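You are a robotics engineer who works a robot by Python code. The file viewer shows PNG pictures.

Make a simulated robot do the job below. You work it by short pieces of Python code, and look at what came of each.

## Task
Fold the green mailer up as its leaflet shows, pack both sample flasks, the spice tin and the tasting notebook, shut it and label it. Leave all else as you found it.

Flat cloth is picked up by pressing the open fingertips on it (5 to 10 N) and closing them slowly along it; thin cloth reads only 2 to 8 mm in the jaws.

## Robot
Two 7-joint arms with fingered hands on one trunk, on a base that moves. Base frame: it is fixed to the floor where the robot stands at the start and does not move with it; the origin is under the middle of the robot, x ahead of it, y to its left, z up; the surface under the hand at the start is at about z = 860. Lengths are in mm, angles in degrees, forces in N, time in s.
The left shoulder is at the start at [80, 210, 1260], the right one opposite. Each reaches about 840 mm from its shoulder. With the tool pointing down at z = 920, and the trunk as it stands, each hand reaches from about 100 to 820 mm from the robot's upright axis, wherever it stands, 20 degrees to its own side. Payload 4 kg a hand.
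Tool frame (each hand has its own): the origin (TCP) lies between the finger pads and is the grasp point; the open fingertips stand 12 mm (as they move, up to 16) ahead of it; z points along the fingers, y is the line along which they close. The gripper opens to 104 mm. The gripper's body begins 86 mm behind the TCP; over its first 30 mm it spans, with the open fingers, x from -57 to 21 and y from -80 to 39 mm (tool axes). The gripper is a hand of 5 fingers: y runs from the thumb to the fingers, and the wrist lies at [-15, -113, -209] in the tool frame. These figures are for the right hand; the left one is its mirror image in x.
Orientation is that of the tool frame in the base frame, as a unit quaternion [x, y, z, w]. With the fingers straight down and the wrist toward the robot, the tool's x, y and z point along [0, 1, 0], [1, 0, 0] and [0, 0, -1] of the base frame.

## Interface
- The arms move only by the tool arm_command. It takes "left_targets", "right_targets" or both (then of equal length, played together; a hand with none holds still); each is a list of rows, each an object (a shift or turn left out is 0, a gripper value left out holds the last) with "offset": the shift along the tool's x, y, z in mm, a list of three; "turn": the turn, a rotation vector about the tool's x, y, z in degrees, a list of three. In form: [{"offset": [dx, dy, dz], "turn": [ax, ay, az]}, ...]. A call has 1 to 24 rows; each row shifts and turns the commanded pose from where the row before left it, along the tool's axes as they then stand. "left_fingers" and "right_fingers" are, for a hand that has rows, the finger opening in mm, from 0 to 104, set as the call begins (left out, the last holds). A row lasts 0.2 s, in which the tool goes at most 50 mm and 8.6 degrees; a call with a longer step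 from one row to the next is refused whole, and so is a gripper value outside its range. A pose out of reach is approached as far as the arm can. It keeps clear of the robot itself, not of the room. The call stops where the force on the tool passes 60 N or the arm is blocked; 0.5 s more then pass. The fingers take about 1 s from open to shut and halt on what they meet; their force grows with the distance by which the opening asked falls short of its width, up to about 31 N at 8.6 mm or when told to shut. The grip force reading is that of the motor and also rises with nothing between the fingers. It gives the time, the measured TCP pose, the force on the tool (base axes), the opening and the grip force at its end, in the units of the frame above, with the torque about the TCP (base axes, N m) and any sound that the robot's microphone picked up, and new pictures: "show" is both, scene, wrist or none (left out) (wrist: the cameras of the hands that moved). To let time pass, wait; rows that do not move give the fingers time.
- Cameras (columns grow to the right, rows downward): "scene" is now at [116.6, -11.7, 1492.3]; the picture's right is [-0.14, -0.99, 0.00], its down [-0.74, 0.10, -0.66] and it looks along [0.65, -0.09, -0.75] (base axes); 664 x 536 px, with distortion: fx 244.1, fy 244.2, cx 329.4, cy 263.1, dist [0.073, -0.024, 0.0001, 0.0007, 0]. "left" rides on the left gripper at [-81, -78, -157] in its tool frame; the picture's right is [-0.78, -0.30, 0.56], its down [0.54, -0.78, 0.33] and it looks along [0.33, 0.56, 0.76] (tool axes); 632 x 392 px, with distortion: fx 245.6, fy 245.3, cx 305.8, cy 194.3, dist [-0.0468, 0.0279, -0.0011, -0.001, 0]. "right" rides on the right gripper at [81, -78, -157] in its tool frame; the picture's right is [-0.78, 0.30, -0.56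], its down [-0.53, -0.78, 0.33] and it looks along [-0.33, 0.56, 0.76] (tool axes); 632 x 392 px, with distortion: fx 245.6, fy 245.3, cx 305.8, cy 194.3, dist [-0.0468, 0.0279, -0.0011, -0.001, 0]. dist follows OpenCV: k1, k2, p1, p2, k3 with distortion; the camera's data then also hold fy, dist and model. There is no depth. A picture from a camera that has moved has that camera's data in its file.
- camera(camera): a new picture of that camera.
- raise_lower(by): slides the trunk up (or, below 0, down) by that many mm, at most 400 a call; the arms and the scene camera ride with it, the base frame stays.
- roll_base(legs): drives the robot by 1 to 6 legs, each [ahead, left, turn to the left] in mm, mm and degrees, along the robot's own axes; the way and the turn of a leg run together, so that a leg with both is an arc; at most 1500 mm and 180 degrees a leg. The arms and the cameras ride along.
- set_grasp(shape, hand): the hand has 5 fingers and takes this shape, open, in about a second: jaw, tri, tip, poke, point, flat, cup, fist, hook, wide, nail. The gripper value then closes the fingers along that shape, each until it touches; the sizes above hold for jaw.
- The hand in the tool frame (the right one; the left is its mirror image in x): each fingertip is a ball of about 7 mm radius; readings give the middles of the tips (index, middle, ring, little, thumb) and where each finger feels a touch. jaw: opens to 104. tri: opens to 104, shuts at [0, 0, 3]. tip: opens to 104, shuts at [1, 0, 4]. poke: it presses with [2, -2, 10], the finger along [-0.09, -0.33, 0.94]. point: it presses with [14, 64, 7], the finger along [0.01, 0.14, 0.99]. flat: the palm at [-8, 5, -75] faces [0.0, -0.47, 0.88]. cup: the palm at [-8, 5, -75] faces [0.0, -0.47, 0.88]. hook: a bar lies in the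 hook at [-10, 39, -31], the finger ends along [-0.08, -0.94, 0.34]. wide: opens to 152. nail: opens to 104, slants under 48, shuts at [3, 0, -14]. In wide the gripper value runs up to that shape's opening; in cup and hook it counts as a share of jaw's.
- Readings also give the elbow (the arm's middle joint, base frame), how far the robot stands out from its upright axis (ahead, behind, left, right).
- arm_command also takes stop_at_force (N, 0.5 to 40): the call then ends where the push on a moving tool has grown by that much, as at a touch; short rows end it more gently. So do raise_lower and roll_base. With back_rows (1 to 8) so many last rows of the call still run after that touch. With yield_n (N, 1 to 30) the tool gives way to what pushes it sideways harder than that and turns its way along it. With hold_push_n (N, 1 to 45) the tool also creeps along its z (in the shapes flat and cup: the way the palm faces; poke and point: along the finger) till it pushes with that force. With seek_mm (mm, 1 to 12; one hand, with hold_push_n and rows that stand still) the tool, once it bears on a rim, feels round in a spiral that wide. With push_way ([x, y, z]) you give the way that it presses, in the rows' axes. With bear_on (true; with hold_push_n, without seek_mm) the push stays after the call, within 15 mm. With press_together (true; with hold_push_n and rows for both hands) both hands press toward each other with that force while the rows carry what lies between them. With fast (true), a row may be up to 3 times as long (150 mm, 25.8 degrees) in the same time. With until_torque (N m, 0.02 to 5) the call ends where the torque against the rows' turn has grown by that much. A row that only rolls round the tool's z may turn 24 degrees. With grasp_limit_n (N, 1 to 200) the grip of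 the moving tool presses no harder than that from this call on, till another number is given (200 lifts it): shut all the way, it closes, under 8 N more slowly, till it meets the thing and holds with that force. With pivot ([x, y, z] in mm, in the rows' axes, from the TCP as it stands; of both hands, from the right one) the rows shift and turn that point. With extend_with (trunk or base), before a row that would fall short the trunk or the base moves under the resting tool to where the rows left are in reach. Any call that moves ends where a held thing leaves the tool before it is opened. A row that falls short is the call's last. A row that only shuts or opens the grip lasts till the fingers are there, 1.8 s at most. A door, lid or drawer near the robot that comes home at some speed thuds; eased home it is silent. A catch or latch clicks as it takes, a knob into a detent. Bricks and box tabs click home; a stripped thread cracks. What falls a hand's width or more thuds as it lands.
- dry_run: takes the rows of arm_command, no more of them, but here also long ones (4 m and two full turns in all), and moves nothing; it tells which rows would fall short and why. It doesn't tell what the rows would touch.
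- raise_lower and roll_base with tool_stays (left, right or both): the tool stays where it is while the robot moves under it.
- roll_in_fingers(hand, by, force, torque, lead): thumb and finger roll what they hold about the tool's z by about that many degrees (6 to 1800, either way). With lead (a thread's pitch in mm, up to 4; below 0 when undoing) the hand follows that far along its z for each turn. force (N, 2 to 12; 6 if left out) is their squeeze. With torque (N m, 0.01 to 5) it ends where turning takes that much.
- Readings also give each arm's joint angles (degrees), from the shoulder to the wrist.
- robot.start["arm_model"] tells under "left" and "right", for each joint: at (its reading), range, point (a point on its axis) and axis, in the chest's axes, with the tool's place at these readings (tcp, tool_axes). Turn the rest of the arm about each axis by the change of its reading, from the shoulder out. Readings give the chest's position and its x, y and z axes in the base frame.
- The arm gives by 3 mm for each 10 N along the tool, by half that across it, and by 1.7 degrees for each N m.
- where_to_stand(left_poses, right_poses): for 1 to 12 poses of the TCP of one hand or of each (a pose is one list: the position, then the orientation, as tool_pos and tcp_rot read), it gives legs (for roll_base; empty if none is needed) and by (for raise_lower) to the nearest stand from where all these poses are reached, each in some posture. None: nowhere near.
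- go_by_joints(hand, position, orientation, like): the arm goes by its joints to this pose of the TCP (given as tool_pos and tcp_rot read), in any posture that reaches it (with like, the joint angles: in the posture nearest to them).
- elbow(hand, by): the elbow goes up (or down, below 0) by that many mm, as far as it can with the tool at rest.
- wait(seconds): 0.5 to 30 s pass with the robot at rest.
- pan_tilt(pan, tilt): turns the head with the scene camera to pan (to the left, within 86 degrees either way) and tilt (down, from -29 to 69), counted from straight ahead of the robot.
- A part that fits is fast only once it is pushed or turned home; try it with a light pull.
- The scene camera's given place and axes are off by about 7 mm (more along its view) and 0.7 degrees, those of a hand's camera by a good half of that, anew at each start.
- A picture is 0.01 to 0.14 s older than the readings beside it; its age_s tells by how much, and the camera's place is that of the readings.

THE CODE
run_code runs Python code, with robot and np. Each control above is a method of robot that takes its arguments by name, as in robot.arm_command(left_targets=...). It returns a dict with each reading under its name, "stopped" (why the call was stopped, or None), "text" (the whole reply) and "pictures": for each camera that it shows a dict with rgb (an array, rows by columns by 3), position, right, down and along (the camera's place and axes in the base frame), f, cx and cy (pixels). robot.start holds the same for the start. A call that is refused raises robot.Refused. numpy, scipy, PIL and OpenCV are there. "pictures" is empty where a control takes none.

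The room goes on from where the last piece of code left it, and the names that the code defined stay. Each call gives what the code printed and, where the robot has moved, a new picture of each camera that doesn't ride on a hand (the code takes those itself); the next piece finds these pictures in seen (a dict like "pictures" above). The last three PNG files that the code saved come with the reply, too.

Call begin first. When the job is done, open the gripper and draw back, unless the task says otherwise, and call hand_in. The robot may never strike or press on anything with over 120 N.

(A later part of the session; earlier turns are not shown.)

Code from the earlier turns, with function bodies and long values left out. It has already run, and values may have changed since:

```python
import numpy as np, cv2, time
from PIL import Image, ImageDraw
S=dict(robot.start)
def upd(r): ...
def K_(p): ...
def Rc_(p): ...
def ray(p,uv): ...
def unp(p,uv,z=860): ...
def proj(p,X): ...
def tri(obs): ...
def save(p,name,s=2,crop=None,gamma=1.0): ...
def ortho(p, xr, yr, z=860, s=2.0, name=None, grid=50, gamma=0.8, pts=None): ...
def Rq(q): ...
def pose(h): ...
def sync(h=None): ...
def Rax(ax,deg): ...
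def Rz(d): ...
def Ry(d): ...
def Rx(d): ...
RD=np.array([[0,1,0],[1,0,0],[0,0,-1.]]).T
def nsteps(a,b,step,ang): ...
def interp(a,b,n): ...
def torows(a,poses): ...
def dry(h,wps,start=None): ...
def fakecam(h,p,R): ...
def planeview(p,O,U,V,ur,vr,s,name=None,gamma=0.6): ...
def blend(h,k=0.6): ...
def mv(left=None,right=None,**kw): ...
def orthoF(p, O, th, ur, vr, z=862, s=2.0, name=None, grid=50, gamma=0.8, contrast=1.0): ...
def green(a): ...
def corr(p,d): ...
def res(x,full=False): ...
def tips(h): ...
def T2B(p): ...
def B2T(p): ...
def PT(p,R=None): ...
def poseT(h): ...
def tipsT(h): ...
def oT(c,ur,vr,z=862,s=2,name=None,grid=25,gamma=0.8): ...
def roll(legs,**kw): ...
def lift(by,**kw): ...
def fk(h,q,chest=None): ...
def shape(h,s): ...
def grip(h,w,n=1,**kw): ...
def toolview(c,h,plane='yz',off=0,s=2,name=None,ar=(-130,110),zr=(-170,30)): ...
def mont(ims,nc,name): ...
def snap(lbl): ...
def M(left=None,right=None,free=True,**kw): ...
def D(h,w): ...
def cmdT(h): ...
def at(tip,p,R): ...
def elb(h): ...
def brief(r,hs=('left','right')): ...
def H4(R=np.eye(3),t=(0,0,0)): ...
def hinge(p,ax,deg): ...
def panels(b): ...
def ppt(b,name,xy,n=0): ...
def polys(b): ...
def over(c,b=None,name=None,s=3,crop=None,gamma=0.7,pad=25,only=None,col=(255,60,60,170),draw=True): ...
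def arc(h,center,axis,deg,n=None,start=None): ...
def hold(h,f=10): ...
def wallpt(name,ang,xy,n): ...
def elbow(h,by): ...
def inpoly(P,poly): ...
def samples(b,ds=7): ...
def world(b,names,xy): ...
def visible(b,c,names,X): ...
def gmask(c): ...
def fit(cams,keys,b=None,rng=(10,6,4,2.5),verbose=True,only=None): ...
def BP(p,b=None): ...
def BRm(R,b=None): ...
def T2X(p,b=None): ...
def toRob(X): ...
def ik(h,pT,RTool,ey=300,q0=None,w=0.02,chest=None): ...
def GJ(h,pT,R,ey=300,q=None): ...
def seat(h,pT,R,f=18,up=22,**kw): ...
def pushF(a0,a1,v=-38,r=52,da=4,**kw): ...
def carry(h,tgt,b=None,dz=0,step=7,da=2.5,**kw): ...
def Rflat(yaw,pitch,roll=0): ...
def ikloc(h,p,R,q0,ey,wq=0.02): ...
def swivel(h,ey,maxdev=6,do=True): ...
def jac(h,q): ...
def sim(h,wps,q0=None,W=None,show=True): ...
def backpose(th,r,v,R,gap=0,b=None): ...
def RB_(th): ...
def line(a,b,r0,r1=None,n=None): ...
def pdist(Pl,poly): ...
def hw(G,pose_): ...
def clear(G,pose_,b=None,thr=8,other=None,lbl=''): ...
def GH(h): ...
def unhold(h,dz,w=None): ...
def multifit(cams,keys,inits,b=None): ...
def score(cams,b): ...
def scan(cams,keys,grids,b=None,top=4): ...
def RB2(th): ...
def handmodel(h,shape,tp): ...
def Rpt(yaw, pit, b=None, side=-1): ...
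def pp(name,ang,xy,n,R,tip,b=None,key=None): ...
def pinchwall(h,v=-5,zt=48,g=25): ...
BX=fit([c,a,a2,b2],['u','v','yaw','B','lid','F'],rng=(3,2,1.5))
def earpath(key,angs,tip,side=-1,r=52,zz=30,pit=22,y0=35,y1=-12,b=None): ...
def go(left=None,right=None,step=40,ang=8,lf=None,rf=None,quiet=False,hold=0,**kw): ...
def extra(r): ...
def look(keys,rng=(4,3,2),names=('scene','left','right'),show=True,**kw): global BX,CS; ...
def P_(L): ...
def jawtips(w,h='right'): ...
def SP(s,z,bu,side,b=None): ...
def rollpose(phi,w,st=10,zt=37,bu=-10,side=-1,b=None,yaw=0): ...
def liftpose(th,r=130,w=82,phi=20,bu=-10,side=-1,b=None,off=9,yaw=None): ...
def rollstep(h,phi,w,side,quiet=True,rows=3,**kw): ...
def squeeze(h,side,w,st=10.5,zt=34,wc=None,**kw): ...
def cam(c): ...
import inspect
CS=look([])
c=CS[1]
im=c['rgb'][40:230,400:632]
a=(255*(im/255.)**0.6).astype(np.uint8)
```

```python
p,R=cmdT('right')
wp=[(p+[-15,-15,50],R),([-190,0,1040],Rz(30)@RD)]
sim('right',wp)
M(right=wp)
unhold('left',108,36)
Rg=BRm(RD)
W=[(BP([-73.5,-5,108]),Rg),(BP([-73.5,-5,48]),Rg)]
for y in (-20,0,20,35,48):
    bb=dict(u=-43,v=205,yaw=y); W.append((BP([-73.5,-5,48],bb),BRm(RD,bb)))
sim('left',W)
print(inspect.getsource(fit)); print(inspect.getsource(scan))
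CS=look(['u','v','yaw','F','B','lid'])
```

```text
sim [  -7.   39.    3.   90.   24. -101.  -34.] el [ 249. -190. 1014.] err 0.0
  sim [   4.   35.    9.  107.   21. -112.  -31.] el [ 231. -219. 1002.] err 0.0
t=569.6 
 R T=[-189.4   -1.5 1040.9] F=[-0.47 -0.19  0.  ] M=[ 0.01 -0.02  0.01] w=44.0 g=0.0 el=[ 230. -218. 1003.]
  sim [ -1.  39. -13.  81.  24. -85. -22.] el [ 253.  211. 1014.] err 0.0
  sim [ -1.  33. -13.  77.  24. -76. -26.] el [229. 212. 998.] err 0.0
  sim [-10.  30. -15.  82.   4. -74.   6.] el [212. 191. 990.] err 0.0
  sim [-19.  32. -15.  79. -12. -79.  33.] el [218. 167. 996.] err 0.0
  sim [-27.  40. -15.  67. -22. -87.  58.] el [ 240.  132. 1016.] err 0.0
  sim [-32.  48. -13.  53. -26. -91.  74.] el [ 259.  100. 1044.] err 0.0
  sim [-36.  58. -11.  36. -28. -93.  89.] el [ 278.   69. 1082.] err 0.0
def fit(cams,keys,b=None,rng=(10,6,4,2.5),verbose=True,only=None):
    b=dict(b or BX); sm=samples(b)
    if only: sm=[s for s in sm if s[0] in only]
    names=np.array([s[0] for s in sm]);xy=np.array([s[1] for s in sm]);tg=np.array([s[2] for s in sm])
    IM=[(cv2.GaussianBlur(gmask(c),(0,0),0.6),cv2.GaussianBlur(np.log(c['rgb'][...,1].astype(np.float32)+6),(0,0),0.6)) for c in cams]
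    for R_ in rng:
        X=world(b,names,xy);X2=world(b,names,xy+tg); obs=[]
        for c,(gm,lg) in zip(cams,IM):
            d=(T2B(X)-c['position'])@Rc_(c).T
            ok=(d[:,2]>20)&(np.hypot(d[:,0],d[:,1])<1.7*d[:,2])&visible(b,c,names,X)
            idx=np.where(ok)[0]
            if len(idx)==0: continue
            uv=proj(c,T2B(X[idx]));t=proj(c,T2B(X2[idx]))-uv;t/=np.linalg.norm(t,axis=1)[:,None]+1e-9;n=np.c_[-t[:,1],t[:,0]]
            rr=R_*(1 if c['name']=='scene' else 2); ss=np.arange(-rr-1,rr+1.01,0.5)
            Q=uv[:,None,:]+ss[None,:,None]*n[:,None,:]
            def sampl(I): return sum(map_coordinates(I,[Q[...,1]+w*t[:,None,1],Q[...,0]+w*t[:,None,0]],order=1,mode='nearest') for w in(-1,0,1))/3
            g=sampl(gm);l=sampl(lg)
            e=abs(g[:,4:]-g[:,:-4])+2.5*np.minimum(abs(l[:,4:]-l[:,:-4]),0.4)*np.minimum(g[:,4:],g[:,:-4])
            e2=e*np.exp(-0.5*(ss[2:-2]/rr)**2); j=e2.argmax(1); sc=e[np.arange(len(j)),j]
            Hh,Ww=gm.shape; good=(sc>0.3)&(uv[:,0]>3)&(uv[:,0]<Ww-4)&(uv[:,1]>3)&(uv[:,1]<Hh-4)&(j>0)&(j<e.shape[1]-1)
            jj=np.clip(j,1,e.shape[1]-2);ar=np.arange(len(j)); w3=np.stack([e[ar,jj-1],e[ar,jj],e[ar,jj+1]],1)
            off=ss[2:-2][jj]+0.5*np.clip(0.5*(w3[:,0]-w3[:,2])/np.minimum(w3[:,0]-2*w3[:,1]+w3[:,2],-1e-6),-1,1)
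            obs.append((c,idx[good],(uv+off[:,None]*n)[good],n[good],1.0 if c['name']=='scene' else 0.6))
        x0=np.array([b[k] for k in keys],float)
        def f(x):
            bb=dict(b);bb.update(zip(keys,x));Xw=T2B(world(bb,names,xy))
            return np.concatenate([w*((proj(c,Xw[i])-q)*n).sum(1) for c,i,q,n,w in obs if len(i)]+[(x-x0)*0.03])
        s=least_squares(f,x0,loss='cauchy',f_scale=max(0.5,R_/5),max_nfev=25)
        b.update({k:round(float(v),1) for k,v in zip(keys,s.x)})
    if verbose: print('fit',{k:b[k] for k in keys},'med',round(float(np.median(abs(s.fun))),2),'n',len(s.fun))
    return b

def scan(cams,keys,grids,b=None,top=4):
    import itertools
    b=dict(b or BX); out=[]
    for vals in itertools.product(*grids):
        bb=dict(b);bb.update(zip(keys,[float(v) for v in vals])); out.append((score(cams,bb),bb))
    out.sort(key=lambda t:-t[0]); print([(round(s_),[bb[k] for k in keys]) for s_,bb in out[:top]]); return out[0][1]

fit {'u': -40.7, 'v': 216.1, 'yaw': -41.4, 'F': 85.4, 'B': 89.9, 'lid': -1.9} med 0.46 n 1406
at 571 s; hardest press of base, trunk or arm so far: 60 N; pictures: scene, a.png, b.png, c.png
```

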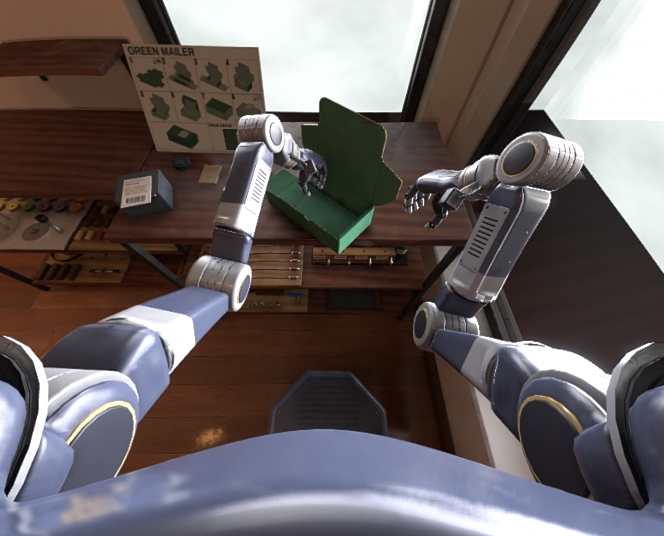

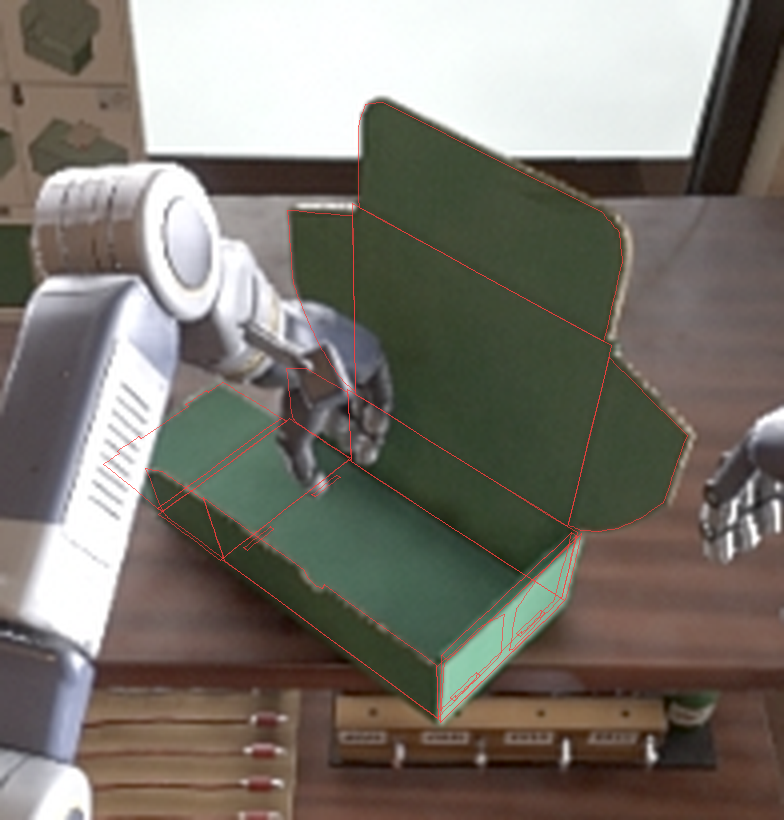

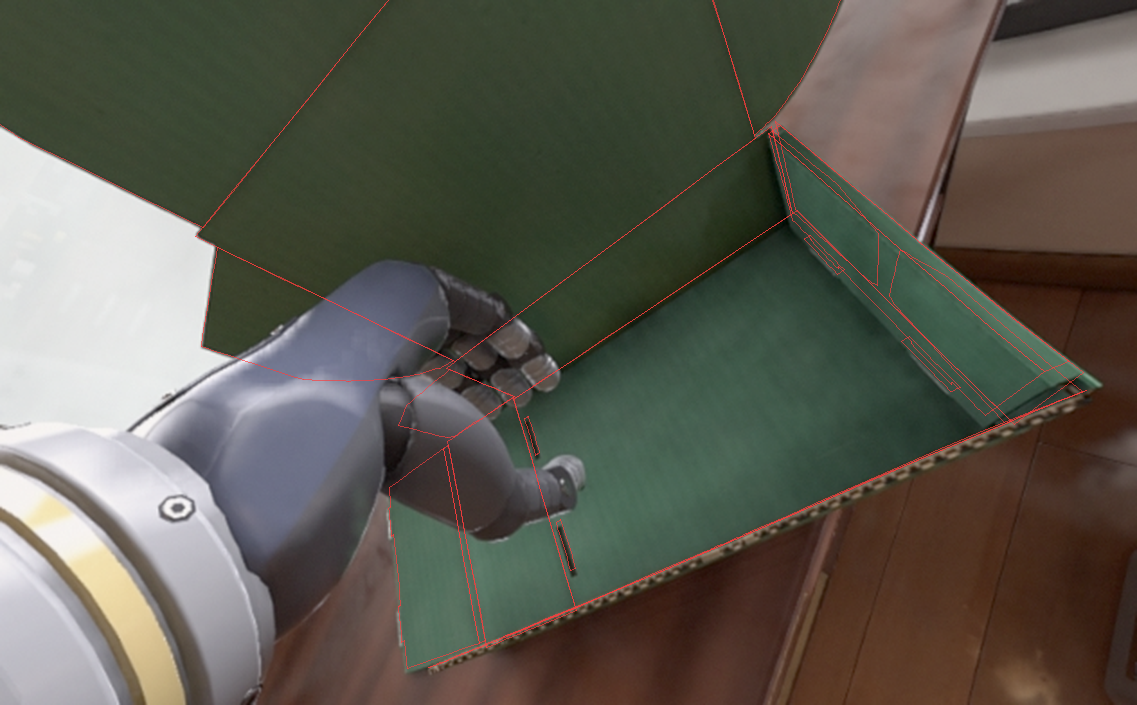

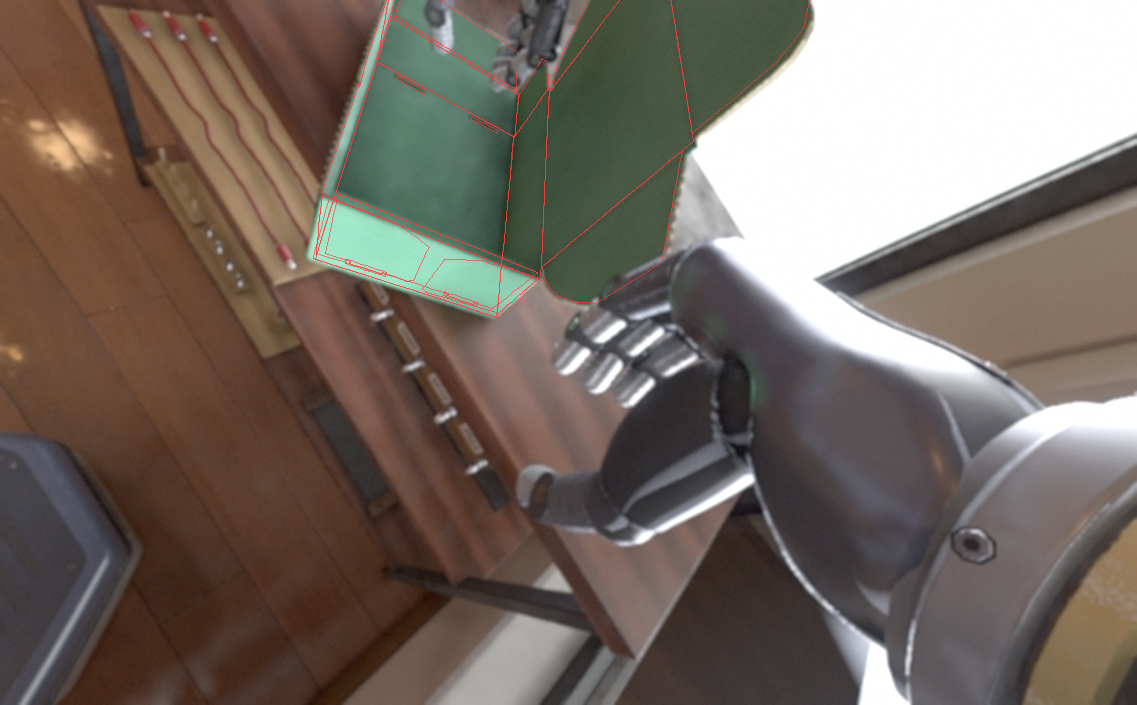

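```python
pinchwall('left')
r=carry('left',(-38,205,4))
grip('left',36,n=3)
p,R=cmdT('left'); M(left=(p+[0,0,70],R))
BX=scan([cam('scene'),cam('left'),cam('right')],['u','v','yaw'],[np.arange(-50,-25,6),np.arange(193,218,6),np.arange(-8,7,2)])
CS=look(['u','v','yaw','F','B','lid'])
```

```text
>> left_touch: [[-9.1, 0.0, 3.8], [10.9, -2.2, 2.8], [28.3, -2.5, 0.3], -, [-0.8, -4.3, 1.8]]
t=577.3 
 L T=[-99.7 258.9 907.7] F=[-0.07  0.12 -0.07] M=[-0.01  0.02  0.01] w=0.1 g=25.0 el=[231. 209. 996.]
  >> left_touch: [[-4.8, 0.6, 4.3], [11.6, -2.2, 3.5], [27.0, -4.1, -1.5], -, [0.9, -3.5, 0.9]]
t=581.6 
 L T=[-111.5  193.   906.1] F=[-1.18 -0.22  0.  ] M=[-0.04 -0.01 -0.04] w=0.5 g=25.0 el=[222. 159. 998.]
t=584.5 
 L T=[-110.4  194.4  977.1] F=[ 0.06 -0.29  0.5 ] M=[ 0.   -0.02  0.02] w=34.5 g=0.0 el=[ 249.  151. 1017.]
[(448, [-32.0, 211.0, 6.0]), (403, [-26.0, 211.0, 6.0]), (390, [-38.0, 211.0, 6.0]), (376, [-32.0, 211.0, 4.0])]
fit {'u': -37.9, 'v': 215.7, 'yaw': 11.9, 'F': 85.9, 'B': 86.3, 'lid': 1.1} med 0.4 n 1386
at 585 s; hardest press of base, trunk or arm so far: 60 N; pictures: scene, a.png, b.png, c.png
```

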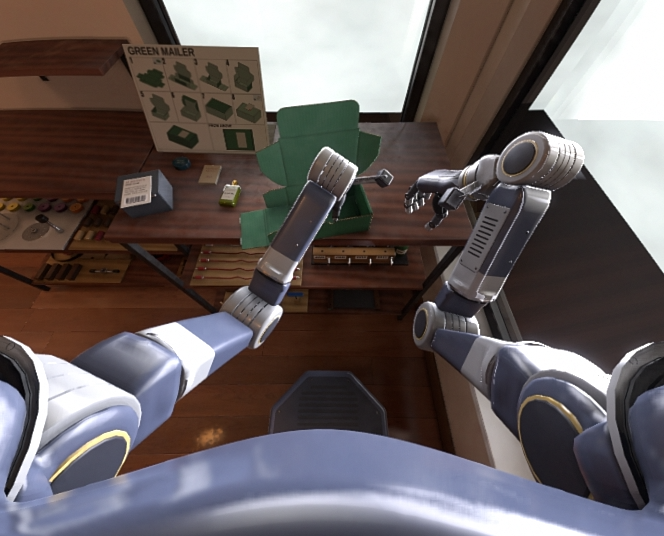

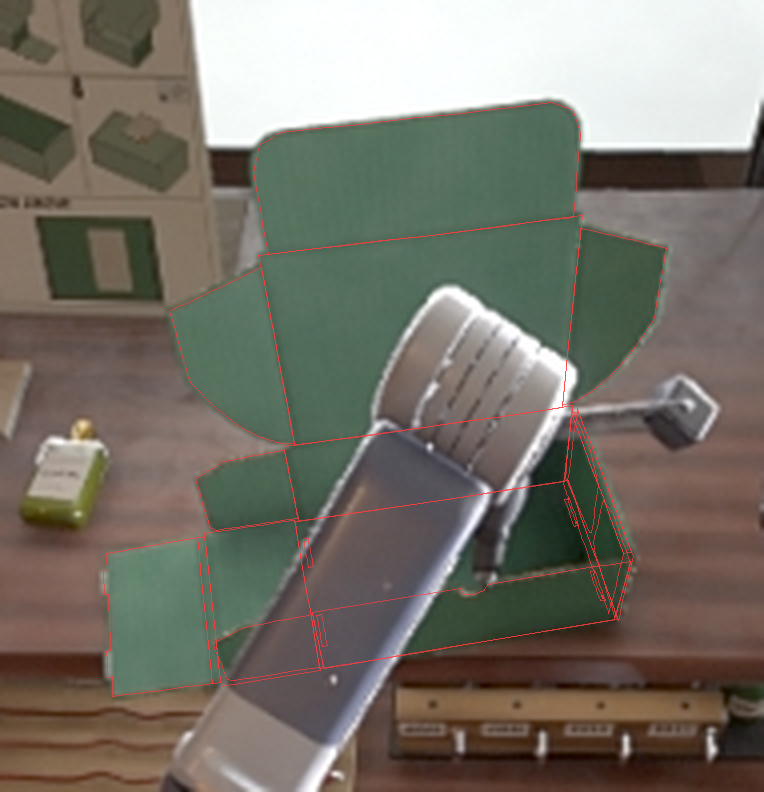

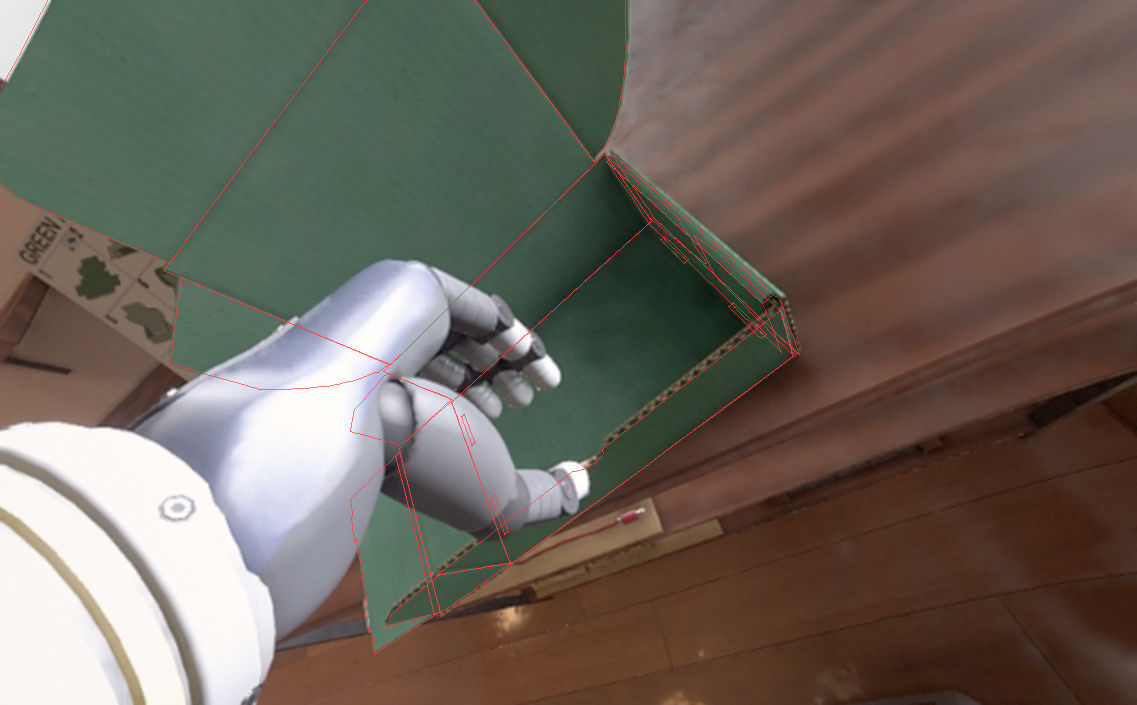

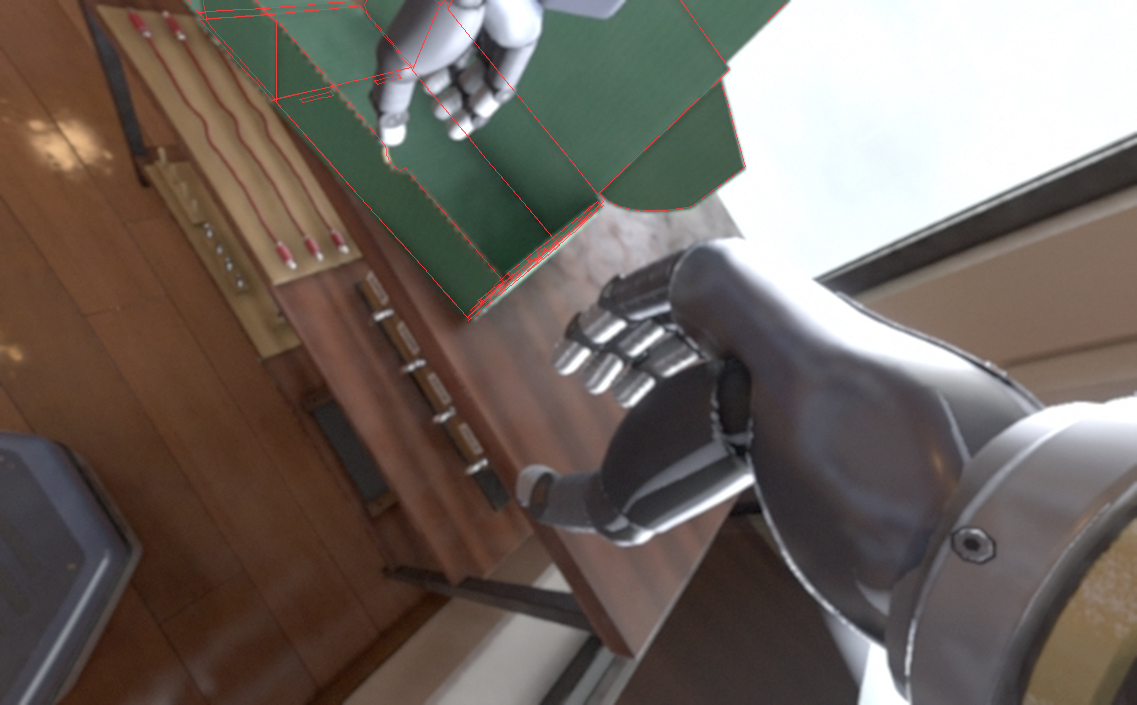

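```python
def pinchwall(h,v=-5,zt=48,g=25,off=7.5):
    Rg=BRm(Rz(off if h=='right' else -off)@RD); f='lf' if h=='left' else 'rf'
    M(**{h:(BP([-75,v,108]),Rg),f:36},quiet=True)
    M(**{h:(BP([-75,v,zt]),Rg)},step=12,stop_at_force=4,quiet=True)
    r=grip(h,0,n=3,grasp_limit_n=g); brief(r,[h])
p,R=cmdT('left')
wl=[(p+[-20,30,40],R),([-200,440,1040],Rz(-30)@RD)]
sim('left',wl); M(left=wl)
W=[(BP([-75,-5,130]),BRm(Rz(7.5)@RD)),(BP([-75,-5,48]),BRm(Rz(7.5)@RD))]
for y in (25,42):
    bb=dict(u=-43,v=205,yaw=y); W.append((BP([-75,-5,48],bb),BRm(Rz(7.5)@RD,bb)))
sim('right',W)
M(right=W[0])
pinchwall('right')
r=carry('right',(-43,203,42))
grip('right',36,n=3)
p,R=cmdT('right'); M(right=(p+[0,0,62],R))
BX=scan([cam('scene'),cam('left'),cam('right')],['u','v','yaw'],[np.arange(-55,-30,6),np.arange(191,218,6),np.arange(36,49,2)])
CS=look(['u','v','yaw','F','B','lid'])
```

```text
sim [-19.  41. -13.  90. -12. -99.  30.] el [ 254.  155. 1019.] err 0.0
  sim [  15.   34.    3.  109.   27. -113.  -30.] el [225. 247. 998.] err 0.0
t=586.7 
 L T=[-201.1  440.4 1038.2] F=[0.36 0.78 0.1 ] M=[-0.04 -0.01 -0.01] w=34.5 g=0.0 el=[222. 248. 993.]
  sim [-19.  39.  -3.  86.   0. -88.   2.] el [ 242. -154. 1012.] err 0.0
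  sim [-19.  31.  -3.  81.   0. -74.   2.] el [ 207. -166.  990.] err 0.0
  sim [-13.  31.  -2.  80.  12. -76. -18.] el [ 211. -180.  991.] err 0.0
  sim [ -7.  36.  -1.  72.  25. -80. -40.] el [ 238. -191. 1005.] err 0.0
t=589.1 
 R T=[-111.1  196.3  988.6] F=[-0.07  0.39  0.  ] M=[-0.    0.01 -0.02] w=44.0 g=0.0 el=[ 240. -155. 1010.]
  >> right_touch: [[6.8, 0.1, 5.2], [-8.9, -1.8, 2.6], [-26.5, -3.6, 1.6], -, [0.1, -3.5, 2.0]]
t=594.8 
 R T=[-109.9  196.5  906.9] F=[ 0.   -0.02  0.12] M=[ 0.05 -0.06  0.02] w=0.1 g=24.7 el=[ 205. -167.  990.]
  >> right_touch: [[6.7, 0.6, 5.1], [-10.5, -2.3, 3.4], [-26.1, -5.2, -0.3], -, [0.1, -4.6, 2.3]]
t=597.9 
 R T=[-94.5 149.8 909.3] F=[ 0.42 -0.63  0.8 ] M=[ 0.01 -0.01 -0.03] w=0.1 g=25.2 el=[ 238. -193. 1006.]
t=600.5 
 R T=[-95.9 150.8 970. ] F=[-0.17  0.37  0.1 ] M=[ 0.   -0.02  0.02] w=37.6 g=0.1 el=[ 260. -193. 1023.]
[(602, [-43.0, 197.0, 40.0]), (576, [-43.0, 203.0, 40.0]), (564, [-49.0, 203.0, 40.0]), (516, [-43.0, 197.0, 42.0])]
fit {'u': -40.5, 'v': 200.9, 'yaw': 41.1, 'F': 88.6, 'B': 87.6, 'lid': -1.7} med 0.51 n 1341
at 600 s; hardest press of base, trunk or arm so far: 60 N; pictures: scene, a.png, b.png, c.png
```

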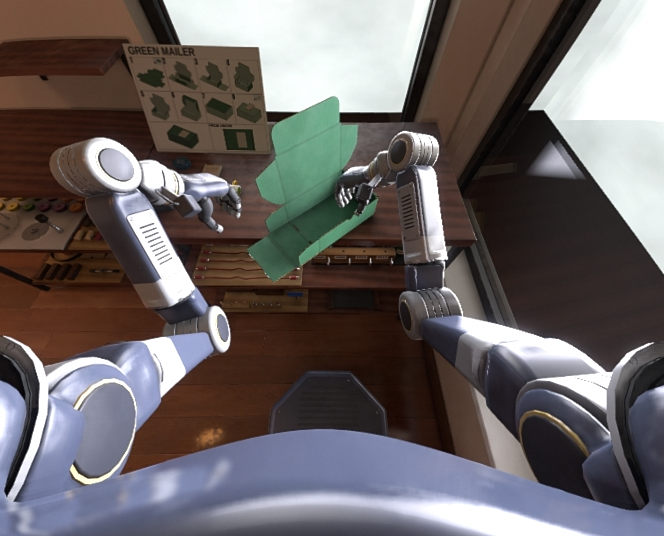

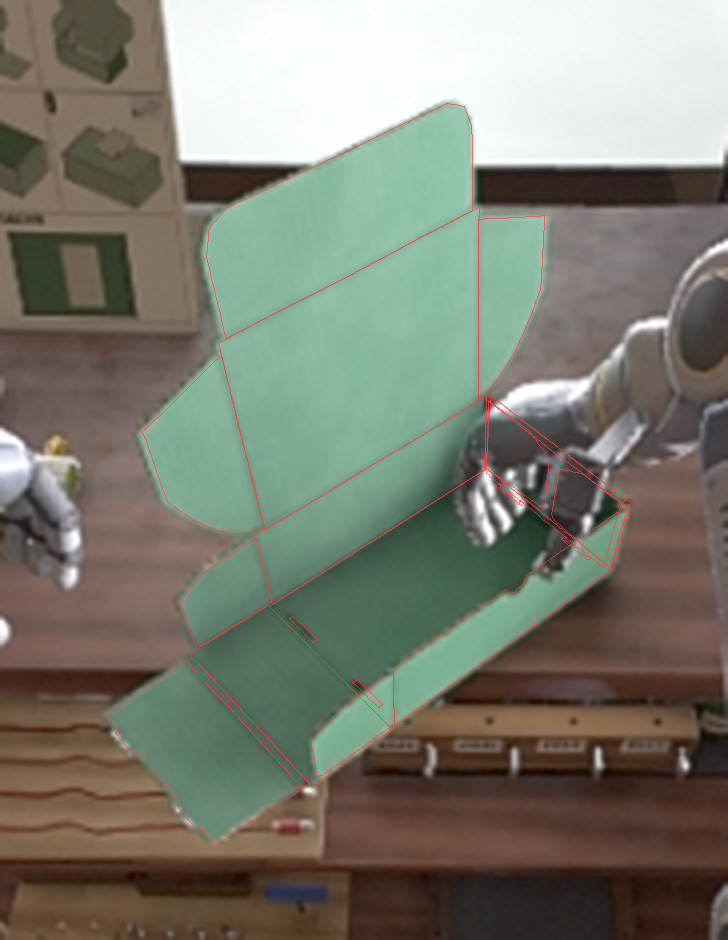

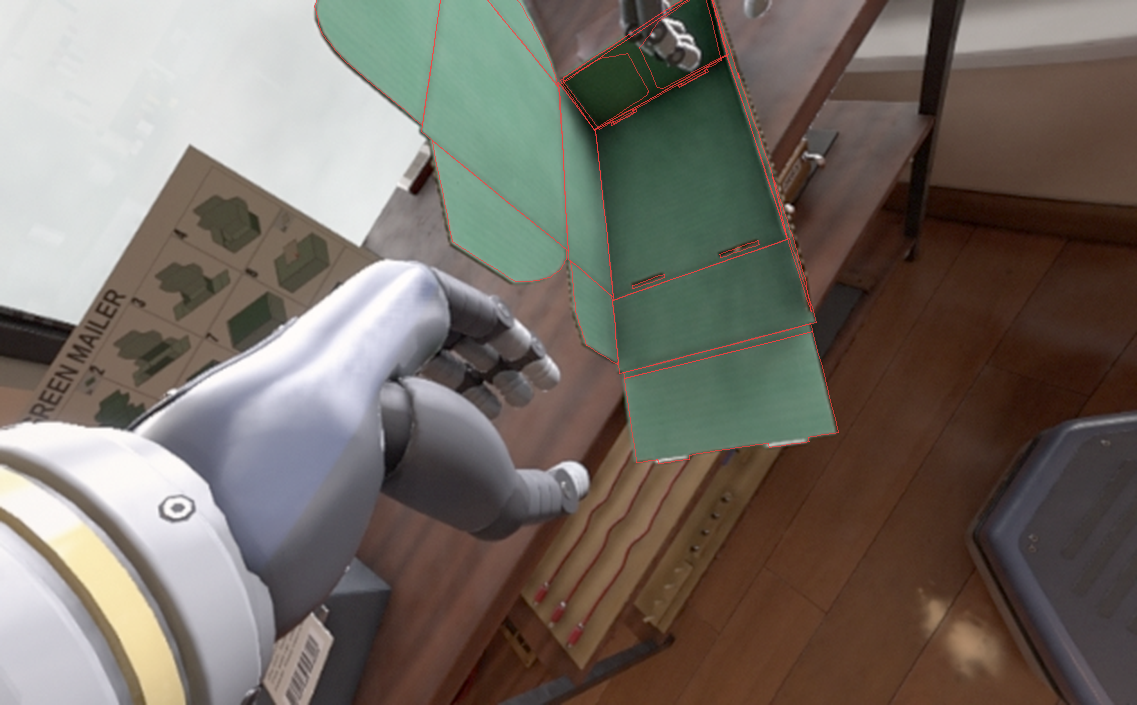

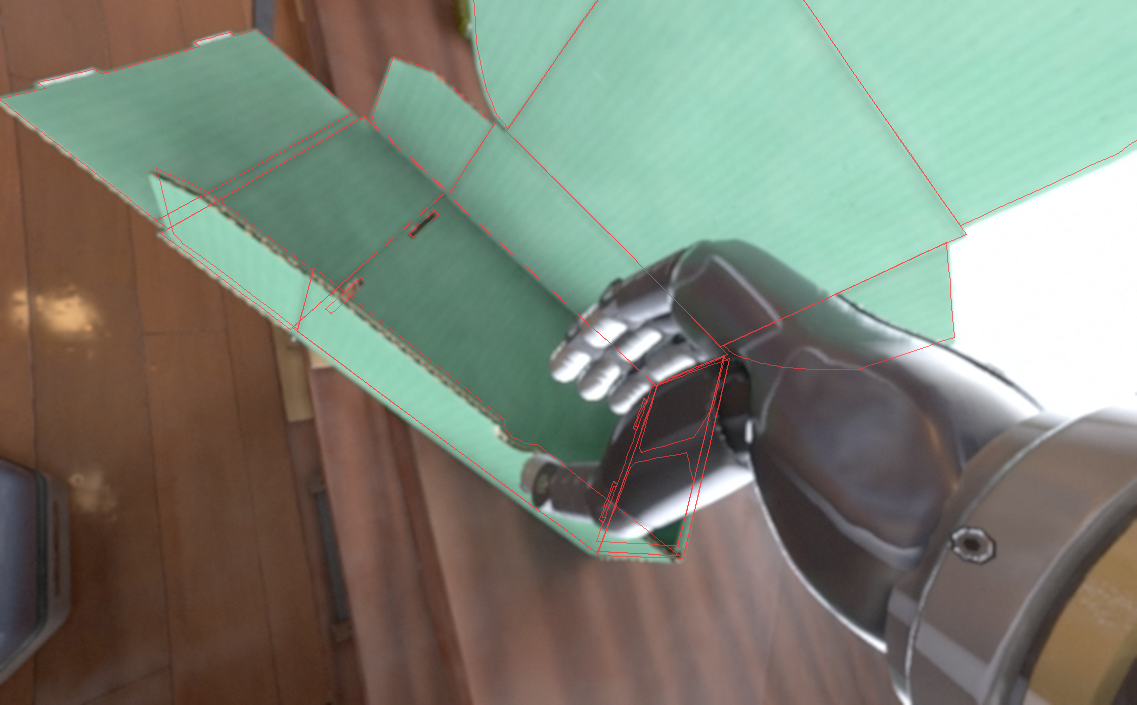

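```python
M(right=(BP([-10,-38,108]),BRm(RD)),rf=60,quiet=True)
seat('right',BP([-10,-38,0]),BRm(RD),16)
shape('left','point')
print(tipsT('left')); 
p,R=poseT('left'); TL=(tipsT('left')-p)@R; print(TL.round(1))
TIL=TL[0]
GL=GH('left','point') if False else None
```

```text
  >> right_touch: [-, [-8.8, 36.2, 12.1], -, -, -]
t=604.2 STOP:stopped in row 7 (right hand): the force on the tool changed by as much as was asked; the commanded pose now l 
 R T=[-22.1 165.6 875.1] F=[ 0.22 -1.18  1.2 ] M=[ 0.04 -0.05  0.01] w=58.4 g=0.0 el=[ 279. -178. 1036.]
t=605.6 
 R T=[-20.  167.4 873.7] F=[-0.76 -0.37 12.07] M=[-0.13  0.16  0.  ] w=60.4 g=0.0 el=[ 280. -180. 1037.]
[[-153.32  397.68 1041.52]
 [-203.71  453.18 1095.52]
 [-199.21  468.1  1099.57]
 [-194.57  480.42 1101.62]
 [-181.32  409.   1067.07]]
[[-13.6  64.5  -1. ]
 [  9.7  -6.6 -55.2]
 [ 24.9 -10.1 -59.2]
 [ 37.9 -12.2 -61.2]
 [-17.6  34.7 -26.7]]
at 607 s; hardest press of base, trunk or arm so far: 60 N; pictures: scene
```

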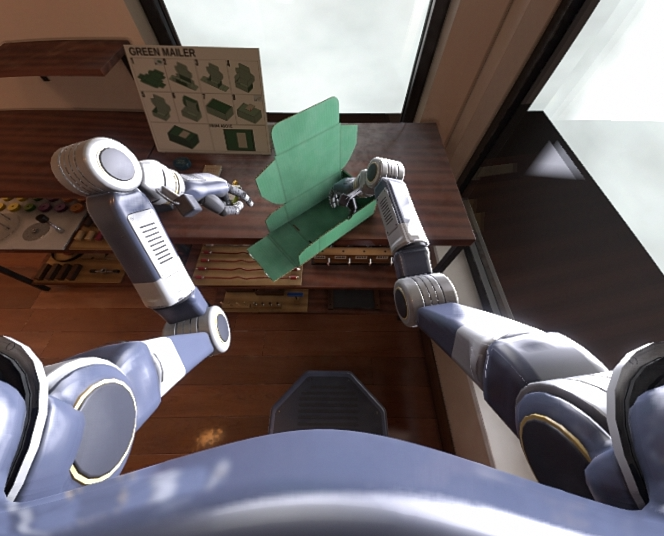

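```python
print(S['left_fingertips'])
TIL=np.array(S['left_fingertips'][0],float)
GL=GH('left'); OR_=hw(GH('right'),poseT('right'))
angs=[-14,0,20,45,70,90,110,125,132]
LB=earpath('eBL',angs,TIL,side=1,y0=12,y1=-10)
for a,(w,b) in zip(angs,LB):
    clear(GL,w,b,thr=10,other=OR_,lbl=f'{a} {np.round(w[0])} tip {T2X(w[0]+w[1]@TIL).round()}')
w0=LB[0][0]
sim('left',[(w0[0]+BRm(np.eye(3))@np.array([10,45,40]),w0[1])]+P_(LB))
LF=earpath('eFL',angs,TIL,side=1,y0=25,y1=5,b=dict(BX,eBL=90))
for a,(w,b) in zip(angs,LF):
    clear(GL,w,b,thr=10,other=OR_,lbl=f'{a} {np.round(w[0])} tip {T2X(w[0]+w[1]@TIL).round()}')
```

```text
[[-13.6, 64.5, -1.0], [9.7, -6.6, -55.2], [24.9, -10.1, -59.2], [37.9, -12.2, -61.2], [-17.6, 34.7, -26.7]]
-14 [-90. 448. 865.] tip [100. 164.  30.] index-eBL:0 thumb-eBL:8
0 [-102.  443.  866.] tip [ 88. 168.  31.] index-eBL:1
20 [-119.  430.  867.] tip [ 69. 168.  32.] index-eBL:2
45 [-134.  408.  867.] tip [ 48. 159.  33.] index-eBL:2
70 [-139.  383.  868.] tip [ 32. 143.  33.] index-eBL:2
90 [-136.  364.  868.] tip [ 26. 126.  33.] index-eBL:1
110 [-127.  348.  868.] tip [ 26. 107.  33.] index-eBL:2
125 [-118.  339.  868.] tip [29. 94. 33.] index-eBL:2
132 [-112.  337.  868.] tip [32. 88. 33.] index-eBL:2
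  sim [ 26.  39.   9.  56.  53. -96. -88.] el [ 236.  284. 1014.] err 0.0
  sim [ 21.  38.   9.  49.  54. -87. -91.] el [ 239.  269. 1012.] err 0.0
  sim [ 21.  36.   9.  53.  54. -88. -90.] el [ 228.  264. 1004.] err 0.0
  sim [ 19.  29.   9.  64.  54. -86. -85.] el [200. 248. 987.] err 0.0
  sim [ 15.  22.  10.  73.  54. -82. -79.] el [169. 232. 973.] err 0.0
  sim [ 11.  17.   9.  80.  53. -75. -73.] el [144. 221. 966.] err 0.0
  sim [  8.  14.   8.  83.  51. -69. -68.] el [132. 216. 963.] err 0.0
  sim [  5.  13.   7.  84.  48. -63. -62.] el [128. 213. 962.] err 0.0
  sim [  3.  13.   6.  84.  46. -59. -58.] el [129. 212. 963.] err 0.0
  sim [  3.  15.   6.  82.  46. -59. -58.] el [134. 212. 964.] err 0.0
-14 [-272.  295.  866.] tip [-100.  164.   31.] index-eFL:0
0 [-265.  306.  866.] tip [-87. 168.  31.] index-eFL:2
20 [-249.  321.  866.] tip [-69. 168.  31.] index-eFL:2
45 [-225.  332.  867.] tip [-48. 159.  32.] index-eFL:1
70 [-199.  333.  867.] tip [-32. 143.  32.] index-eFL:2
90 [-180.  326.  867.] tip [-25. 125.  33.] index-eFL:1
110 [-165.  315.  867.] tip [-25. 107.  33.] index-eFL:1
125 [-157.  304.  867.] tip [-29.  94.  32.] index-eFL:2
132 [-156.  297.  867.] tip [-32.  88.  32.] index-eFL:2
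at 607 s; hardest press of base, trunk or arm so far: 60 N; pictures: none, as the robot has not moved
```

```python
def path_clear(G,h,wps,b=None,thr=12,other=None,start=None):
    cur=start or cmdT(h)
    for i,w in enumerate(wps):
        w=(np.array(w[0],float),w[1])
        for k,x in enumerate(interp(cur,w,nsteps(cur,w,25,10))):
            import io,contextlib
            s=io.StringIO()
            with contextlib.redirect_stdout(s): clear(G,x,b,thr=thr,other=other,lbl='')
            if s.getvalue().strip(): print(i,k,s.getvalue().strip())
        cur=w
Bv=lambda v: BRm(np.eye(3))@np.array(v,float)
ap=[(w0[0]+Bv([0,70,70]),w0[1]),(w0[0]+Bv([5,40,10]),w0[1])]
path_clear(GL,'left',ap+[w0],other=OR_)
M(left=ap)
M(left=w0,step=12)
r=M(left=P_(LB)[1:],free=False,step=9,ang=4,hold=1)
back=earpath('eBL',[110,90,70,55],TIL,side=1,y0=12,y1=-10)
r=M(left=P_(back),free=False,step=10,ang=4)
BX['eBL']=88
CS=look(['u','v','yaw','eBL','B','F'])
```

```text
t=609.8 
 L T=[-111.6  483.6  876.6] F=[-0.64  0.18 -0.5 ] M=[-0.01 -0.    0.02] w=96.0 g=0.1 el=[ 229.  278. 1007.]
t=611.0 
 L T=[-89.6 447.6 866.8] F=[ 0.74 -0.17  0.1 ] M=[0.01 0.01 0.01] w=96.0 g=0.0 el=[ 236.  267. 1006.]
  >> left_touch: [[-10.9, 69.0, 5.4], -, -, -, -]
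t=615.4 
 L T=[-112.9  335.8  868. ] F=[-0.47  0.32  0.1 ] M=[-0.   -0.04 -0.02] w=0.0 g=0.0 el=[131. 211. 963.]
t=617.4 
 L T=[-138.1  397.2  867.7] F=[ 0.93 -1.15  0.1 ] M=[-0.03  0.   -0.02] w=0.0 g=0.1 el=[154. 225. 966.]
fit {'u': -40.5, 'v': 202.5, 'yaw': 40.9, 'eBL': 84.2, 'B': 88.2, 'F': 87.0} med 0.49 n 1207
at 617 s; hardest press of base, trunk or arm so far: 60 N; pictures: scene, a.png, b.png, c.png
```

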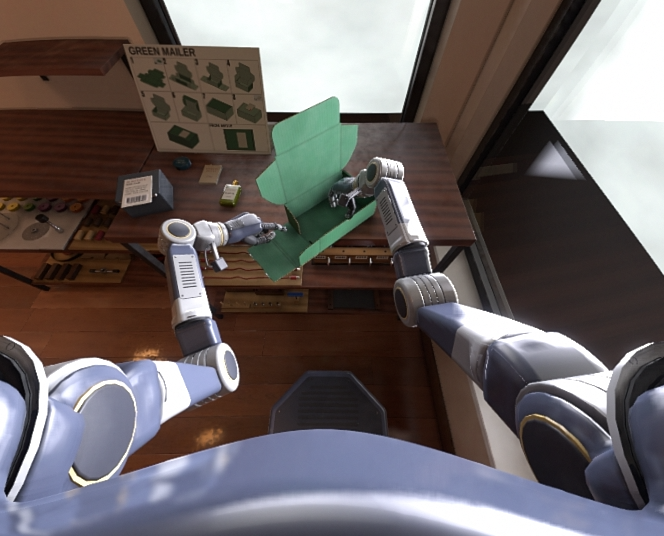

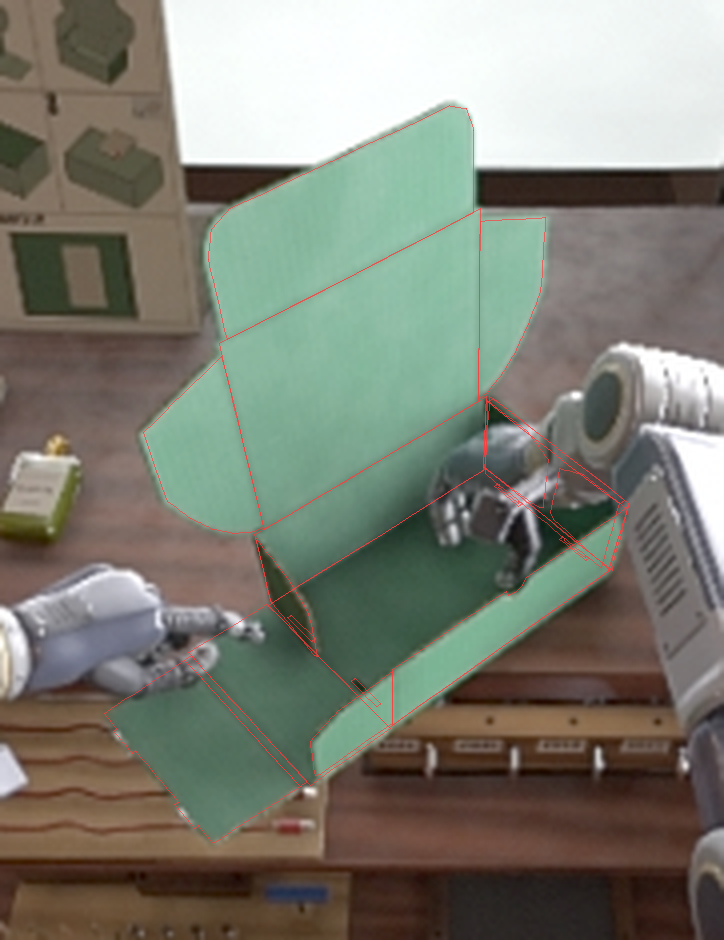

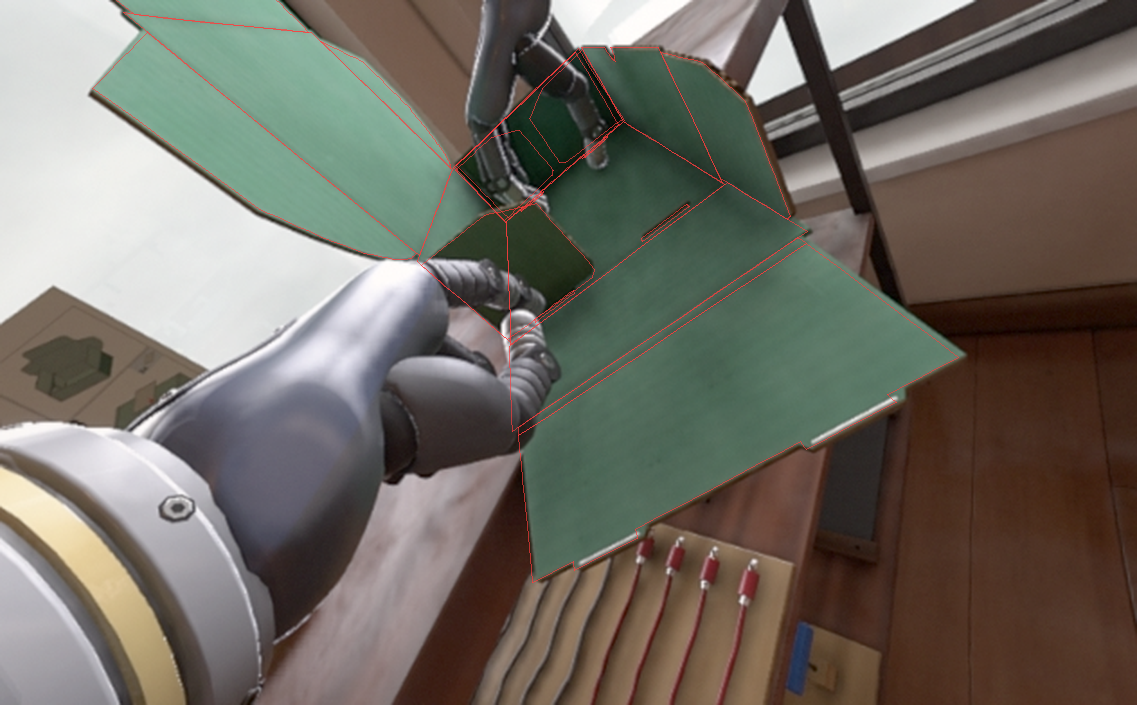

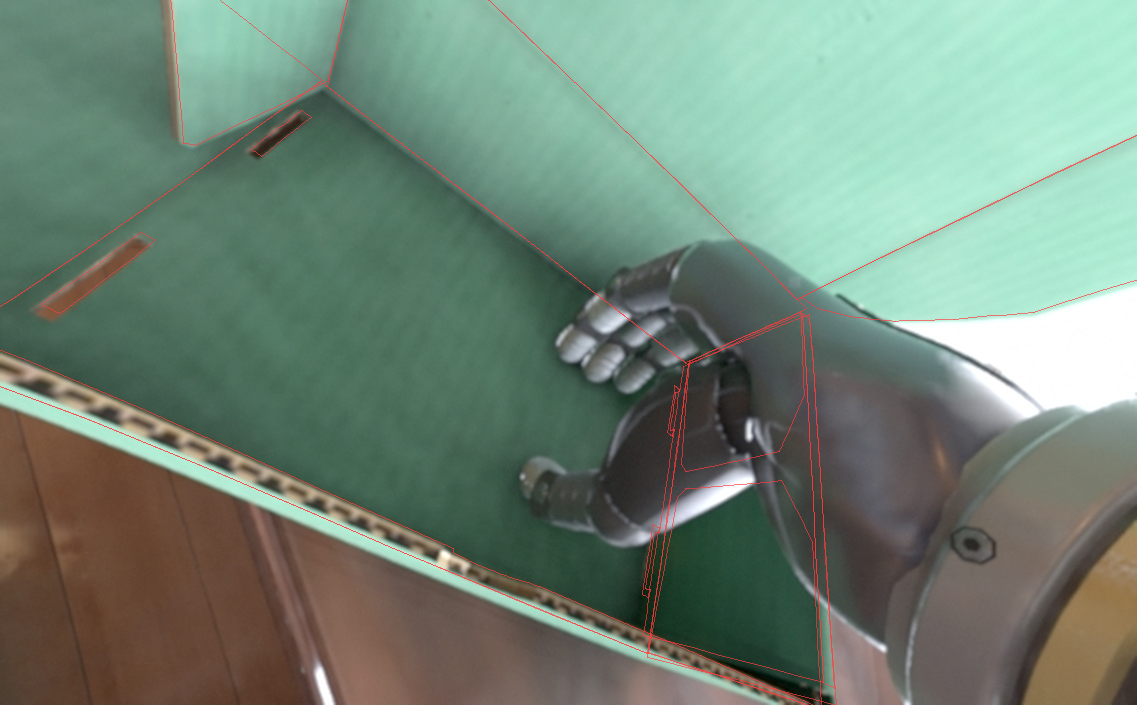

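```python
print(S['left_fingertips'])
W=earpath('eBL',[75,95,115,128,137],TIL,side=1,y0=12,y1=-10)
r=M(left=P_(W),free=False,step=9,ang=4,hold=1)
print(S['left_fingertips'])
r=M(left=P_(earpath('eBL',[110,90,70,55],TIL,side=1,y0=12,y1=-10)),free=False,step=10,ang=4)
BX['eBL']=88
CS=look(['u','v','yaw','eBL','B','F'],show=False)
LF=earpath('eFL',angs,TIL,side=1,y0=25,y1=5)
w0=LF[0][0]; p,R=cmdT('left')
ap=[(p+Bv([0,75,30]),R),(w0[0]+Bv([0,70,30]),w0[1]),(w0[0]+Bv([0,40,5]),w0[1])]
path_clear(GL,'left',ap+[w0],other=OR_)
sim('left',ap+P_(LF))
```

```text
[[-14.4, 62.6, 0.2], [9.8, -6.8, -57.0], [24.5, -9.4, -63.0], [37.1, -8.6, -66.9], [-17.7, 30.1, -27.7]]
  >> left_touch: [[-10.1, 67.4, 6.4], -, -, -, -]
t=620.2 
 L T=[-107.4  337.2  867. ] F=[-1.18  1.41  0.2 ] M=[-0.03 -0.03 -0.02] w=96.1 g=0.1 el=[138. 213. 964.]
[[-14.5, 62.0, -0.3], [9.8, -6.8, -57.0], [24.5, -9.4, -63.0], [37.1, -8.6, -66.9], [-17.7, 30.1, -27.7]]
t=622.3 
 L T=[-137.6  401.2  868.4] F=[-0.06 -0.21  0.7 ] M=[-0.01  0.02  0.  ] w=96.1 g=0.0 el=[159. 225. 968.]
fit {'u': -40.1, 'v': 202.5, 'yaw': 40.9, 'eBL': 86.9, 'B': 88.0, 'F': 86.8} med 0.46 n 1217
  sim [ 22.  17.  13.  85.  55. -93. -78.] el [147. 234. 966.] err 0.0
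  sim [ 16. -34.  -3. 125.  42. -48. -55.] el [ -99.  161. 1021.] err 0.0
  sim [ 17. -31. -10. 119.  37. -42. -52.] el [ -85.  165. 1011.] err 0.0
  sim [ 20. -26. -21. 114.  27. -39. -43.] el [-61. 167. 996.] err 0.0
  sim [ 20. -24. -18. 114.  29. -41. -44.] el [-54. 169. 992.] err 0.0
  sim [ 19. -19. -14. 112.  36. -47. -49.] el [-30. 178. 980.] err 0.0
  sim [ 20. -11. -11. 107.  41. -53. -53.] el [  5. 189. 968.] err 0.0
  sim [ 19.  -4. -11. 102.  44. -57. -55.] el [ 40. 201. 960.] err 0.0
  sim [ 19.   1. -12.  97.  46. -58. -56.] el [ 65. 210. 958.] err 0.0
  sim [ 18.   5. -13.  93.  47. -59. -56.] el [ 86. 218. 958.] err 0.0
  sim [ 17.   8. -14.  90.  48. -59. -57.] el [ 99. 221. 958.] err 0.0
  sim [ 16.   8. -14.  90.  48. -59. -56.] el [100. 222. 958.] err 0.0
at 622 s; hardest press of base, trunk or arm so far: 60 N; pictures: scene
```

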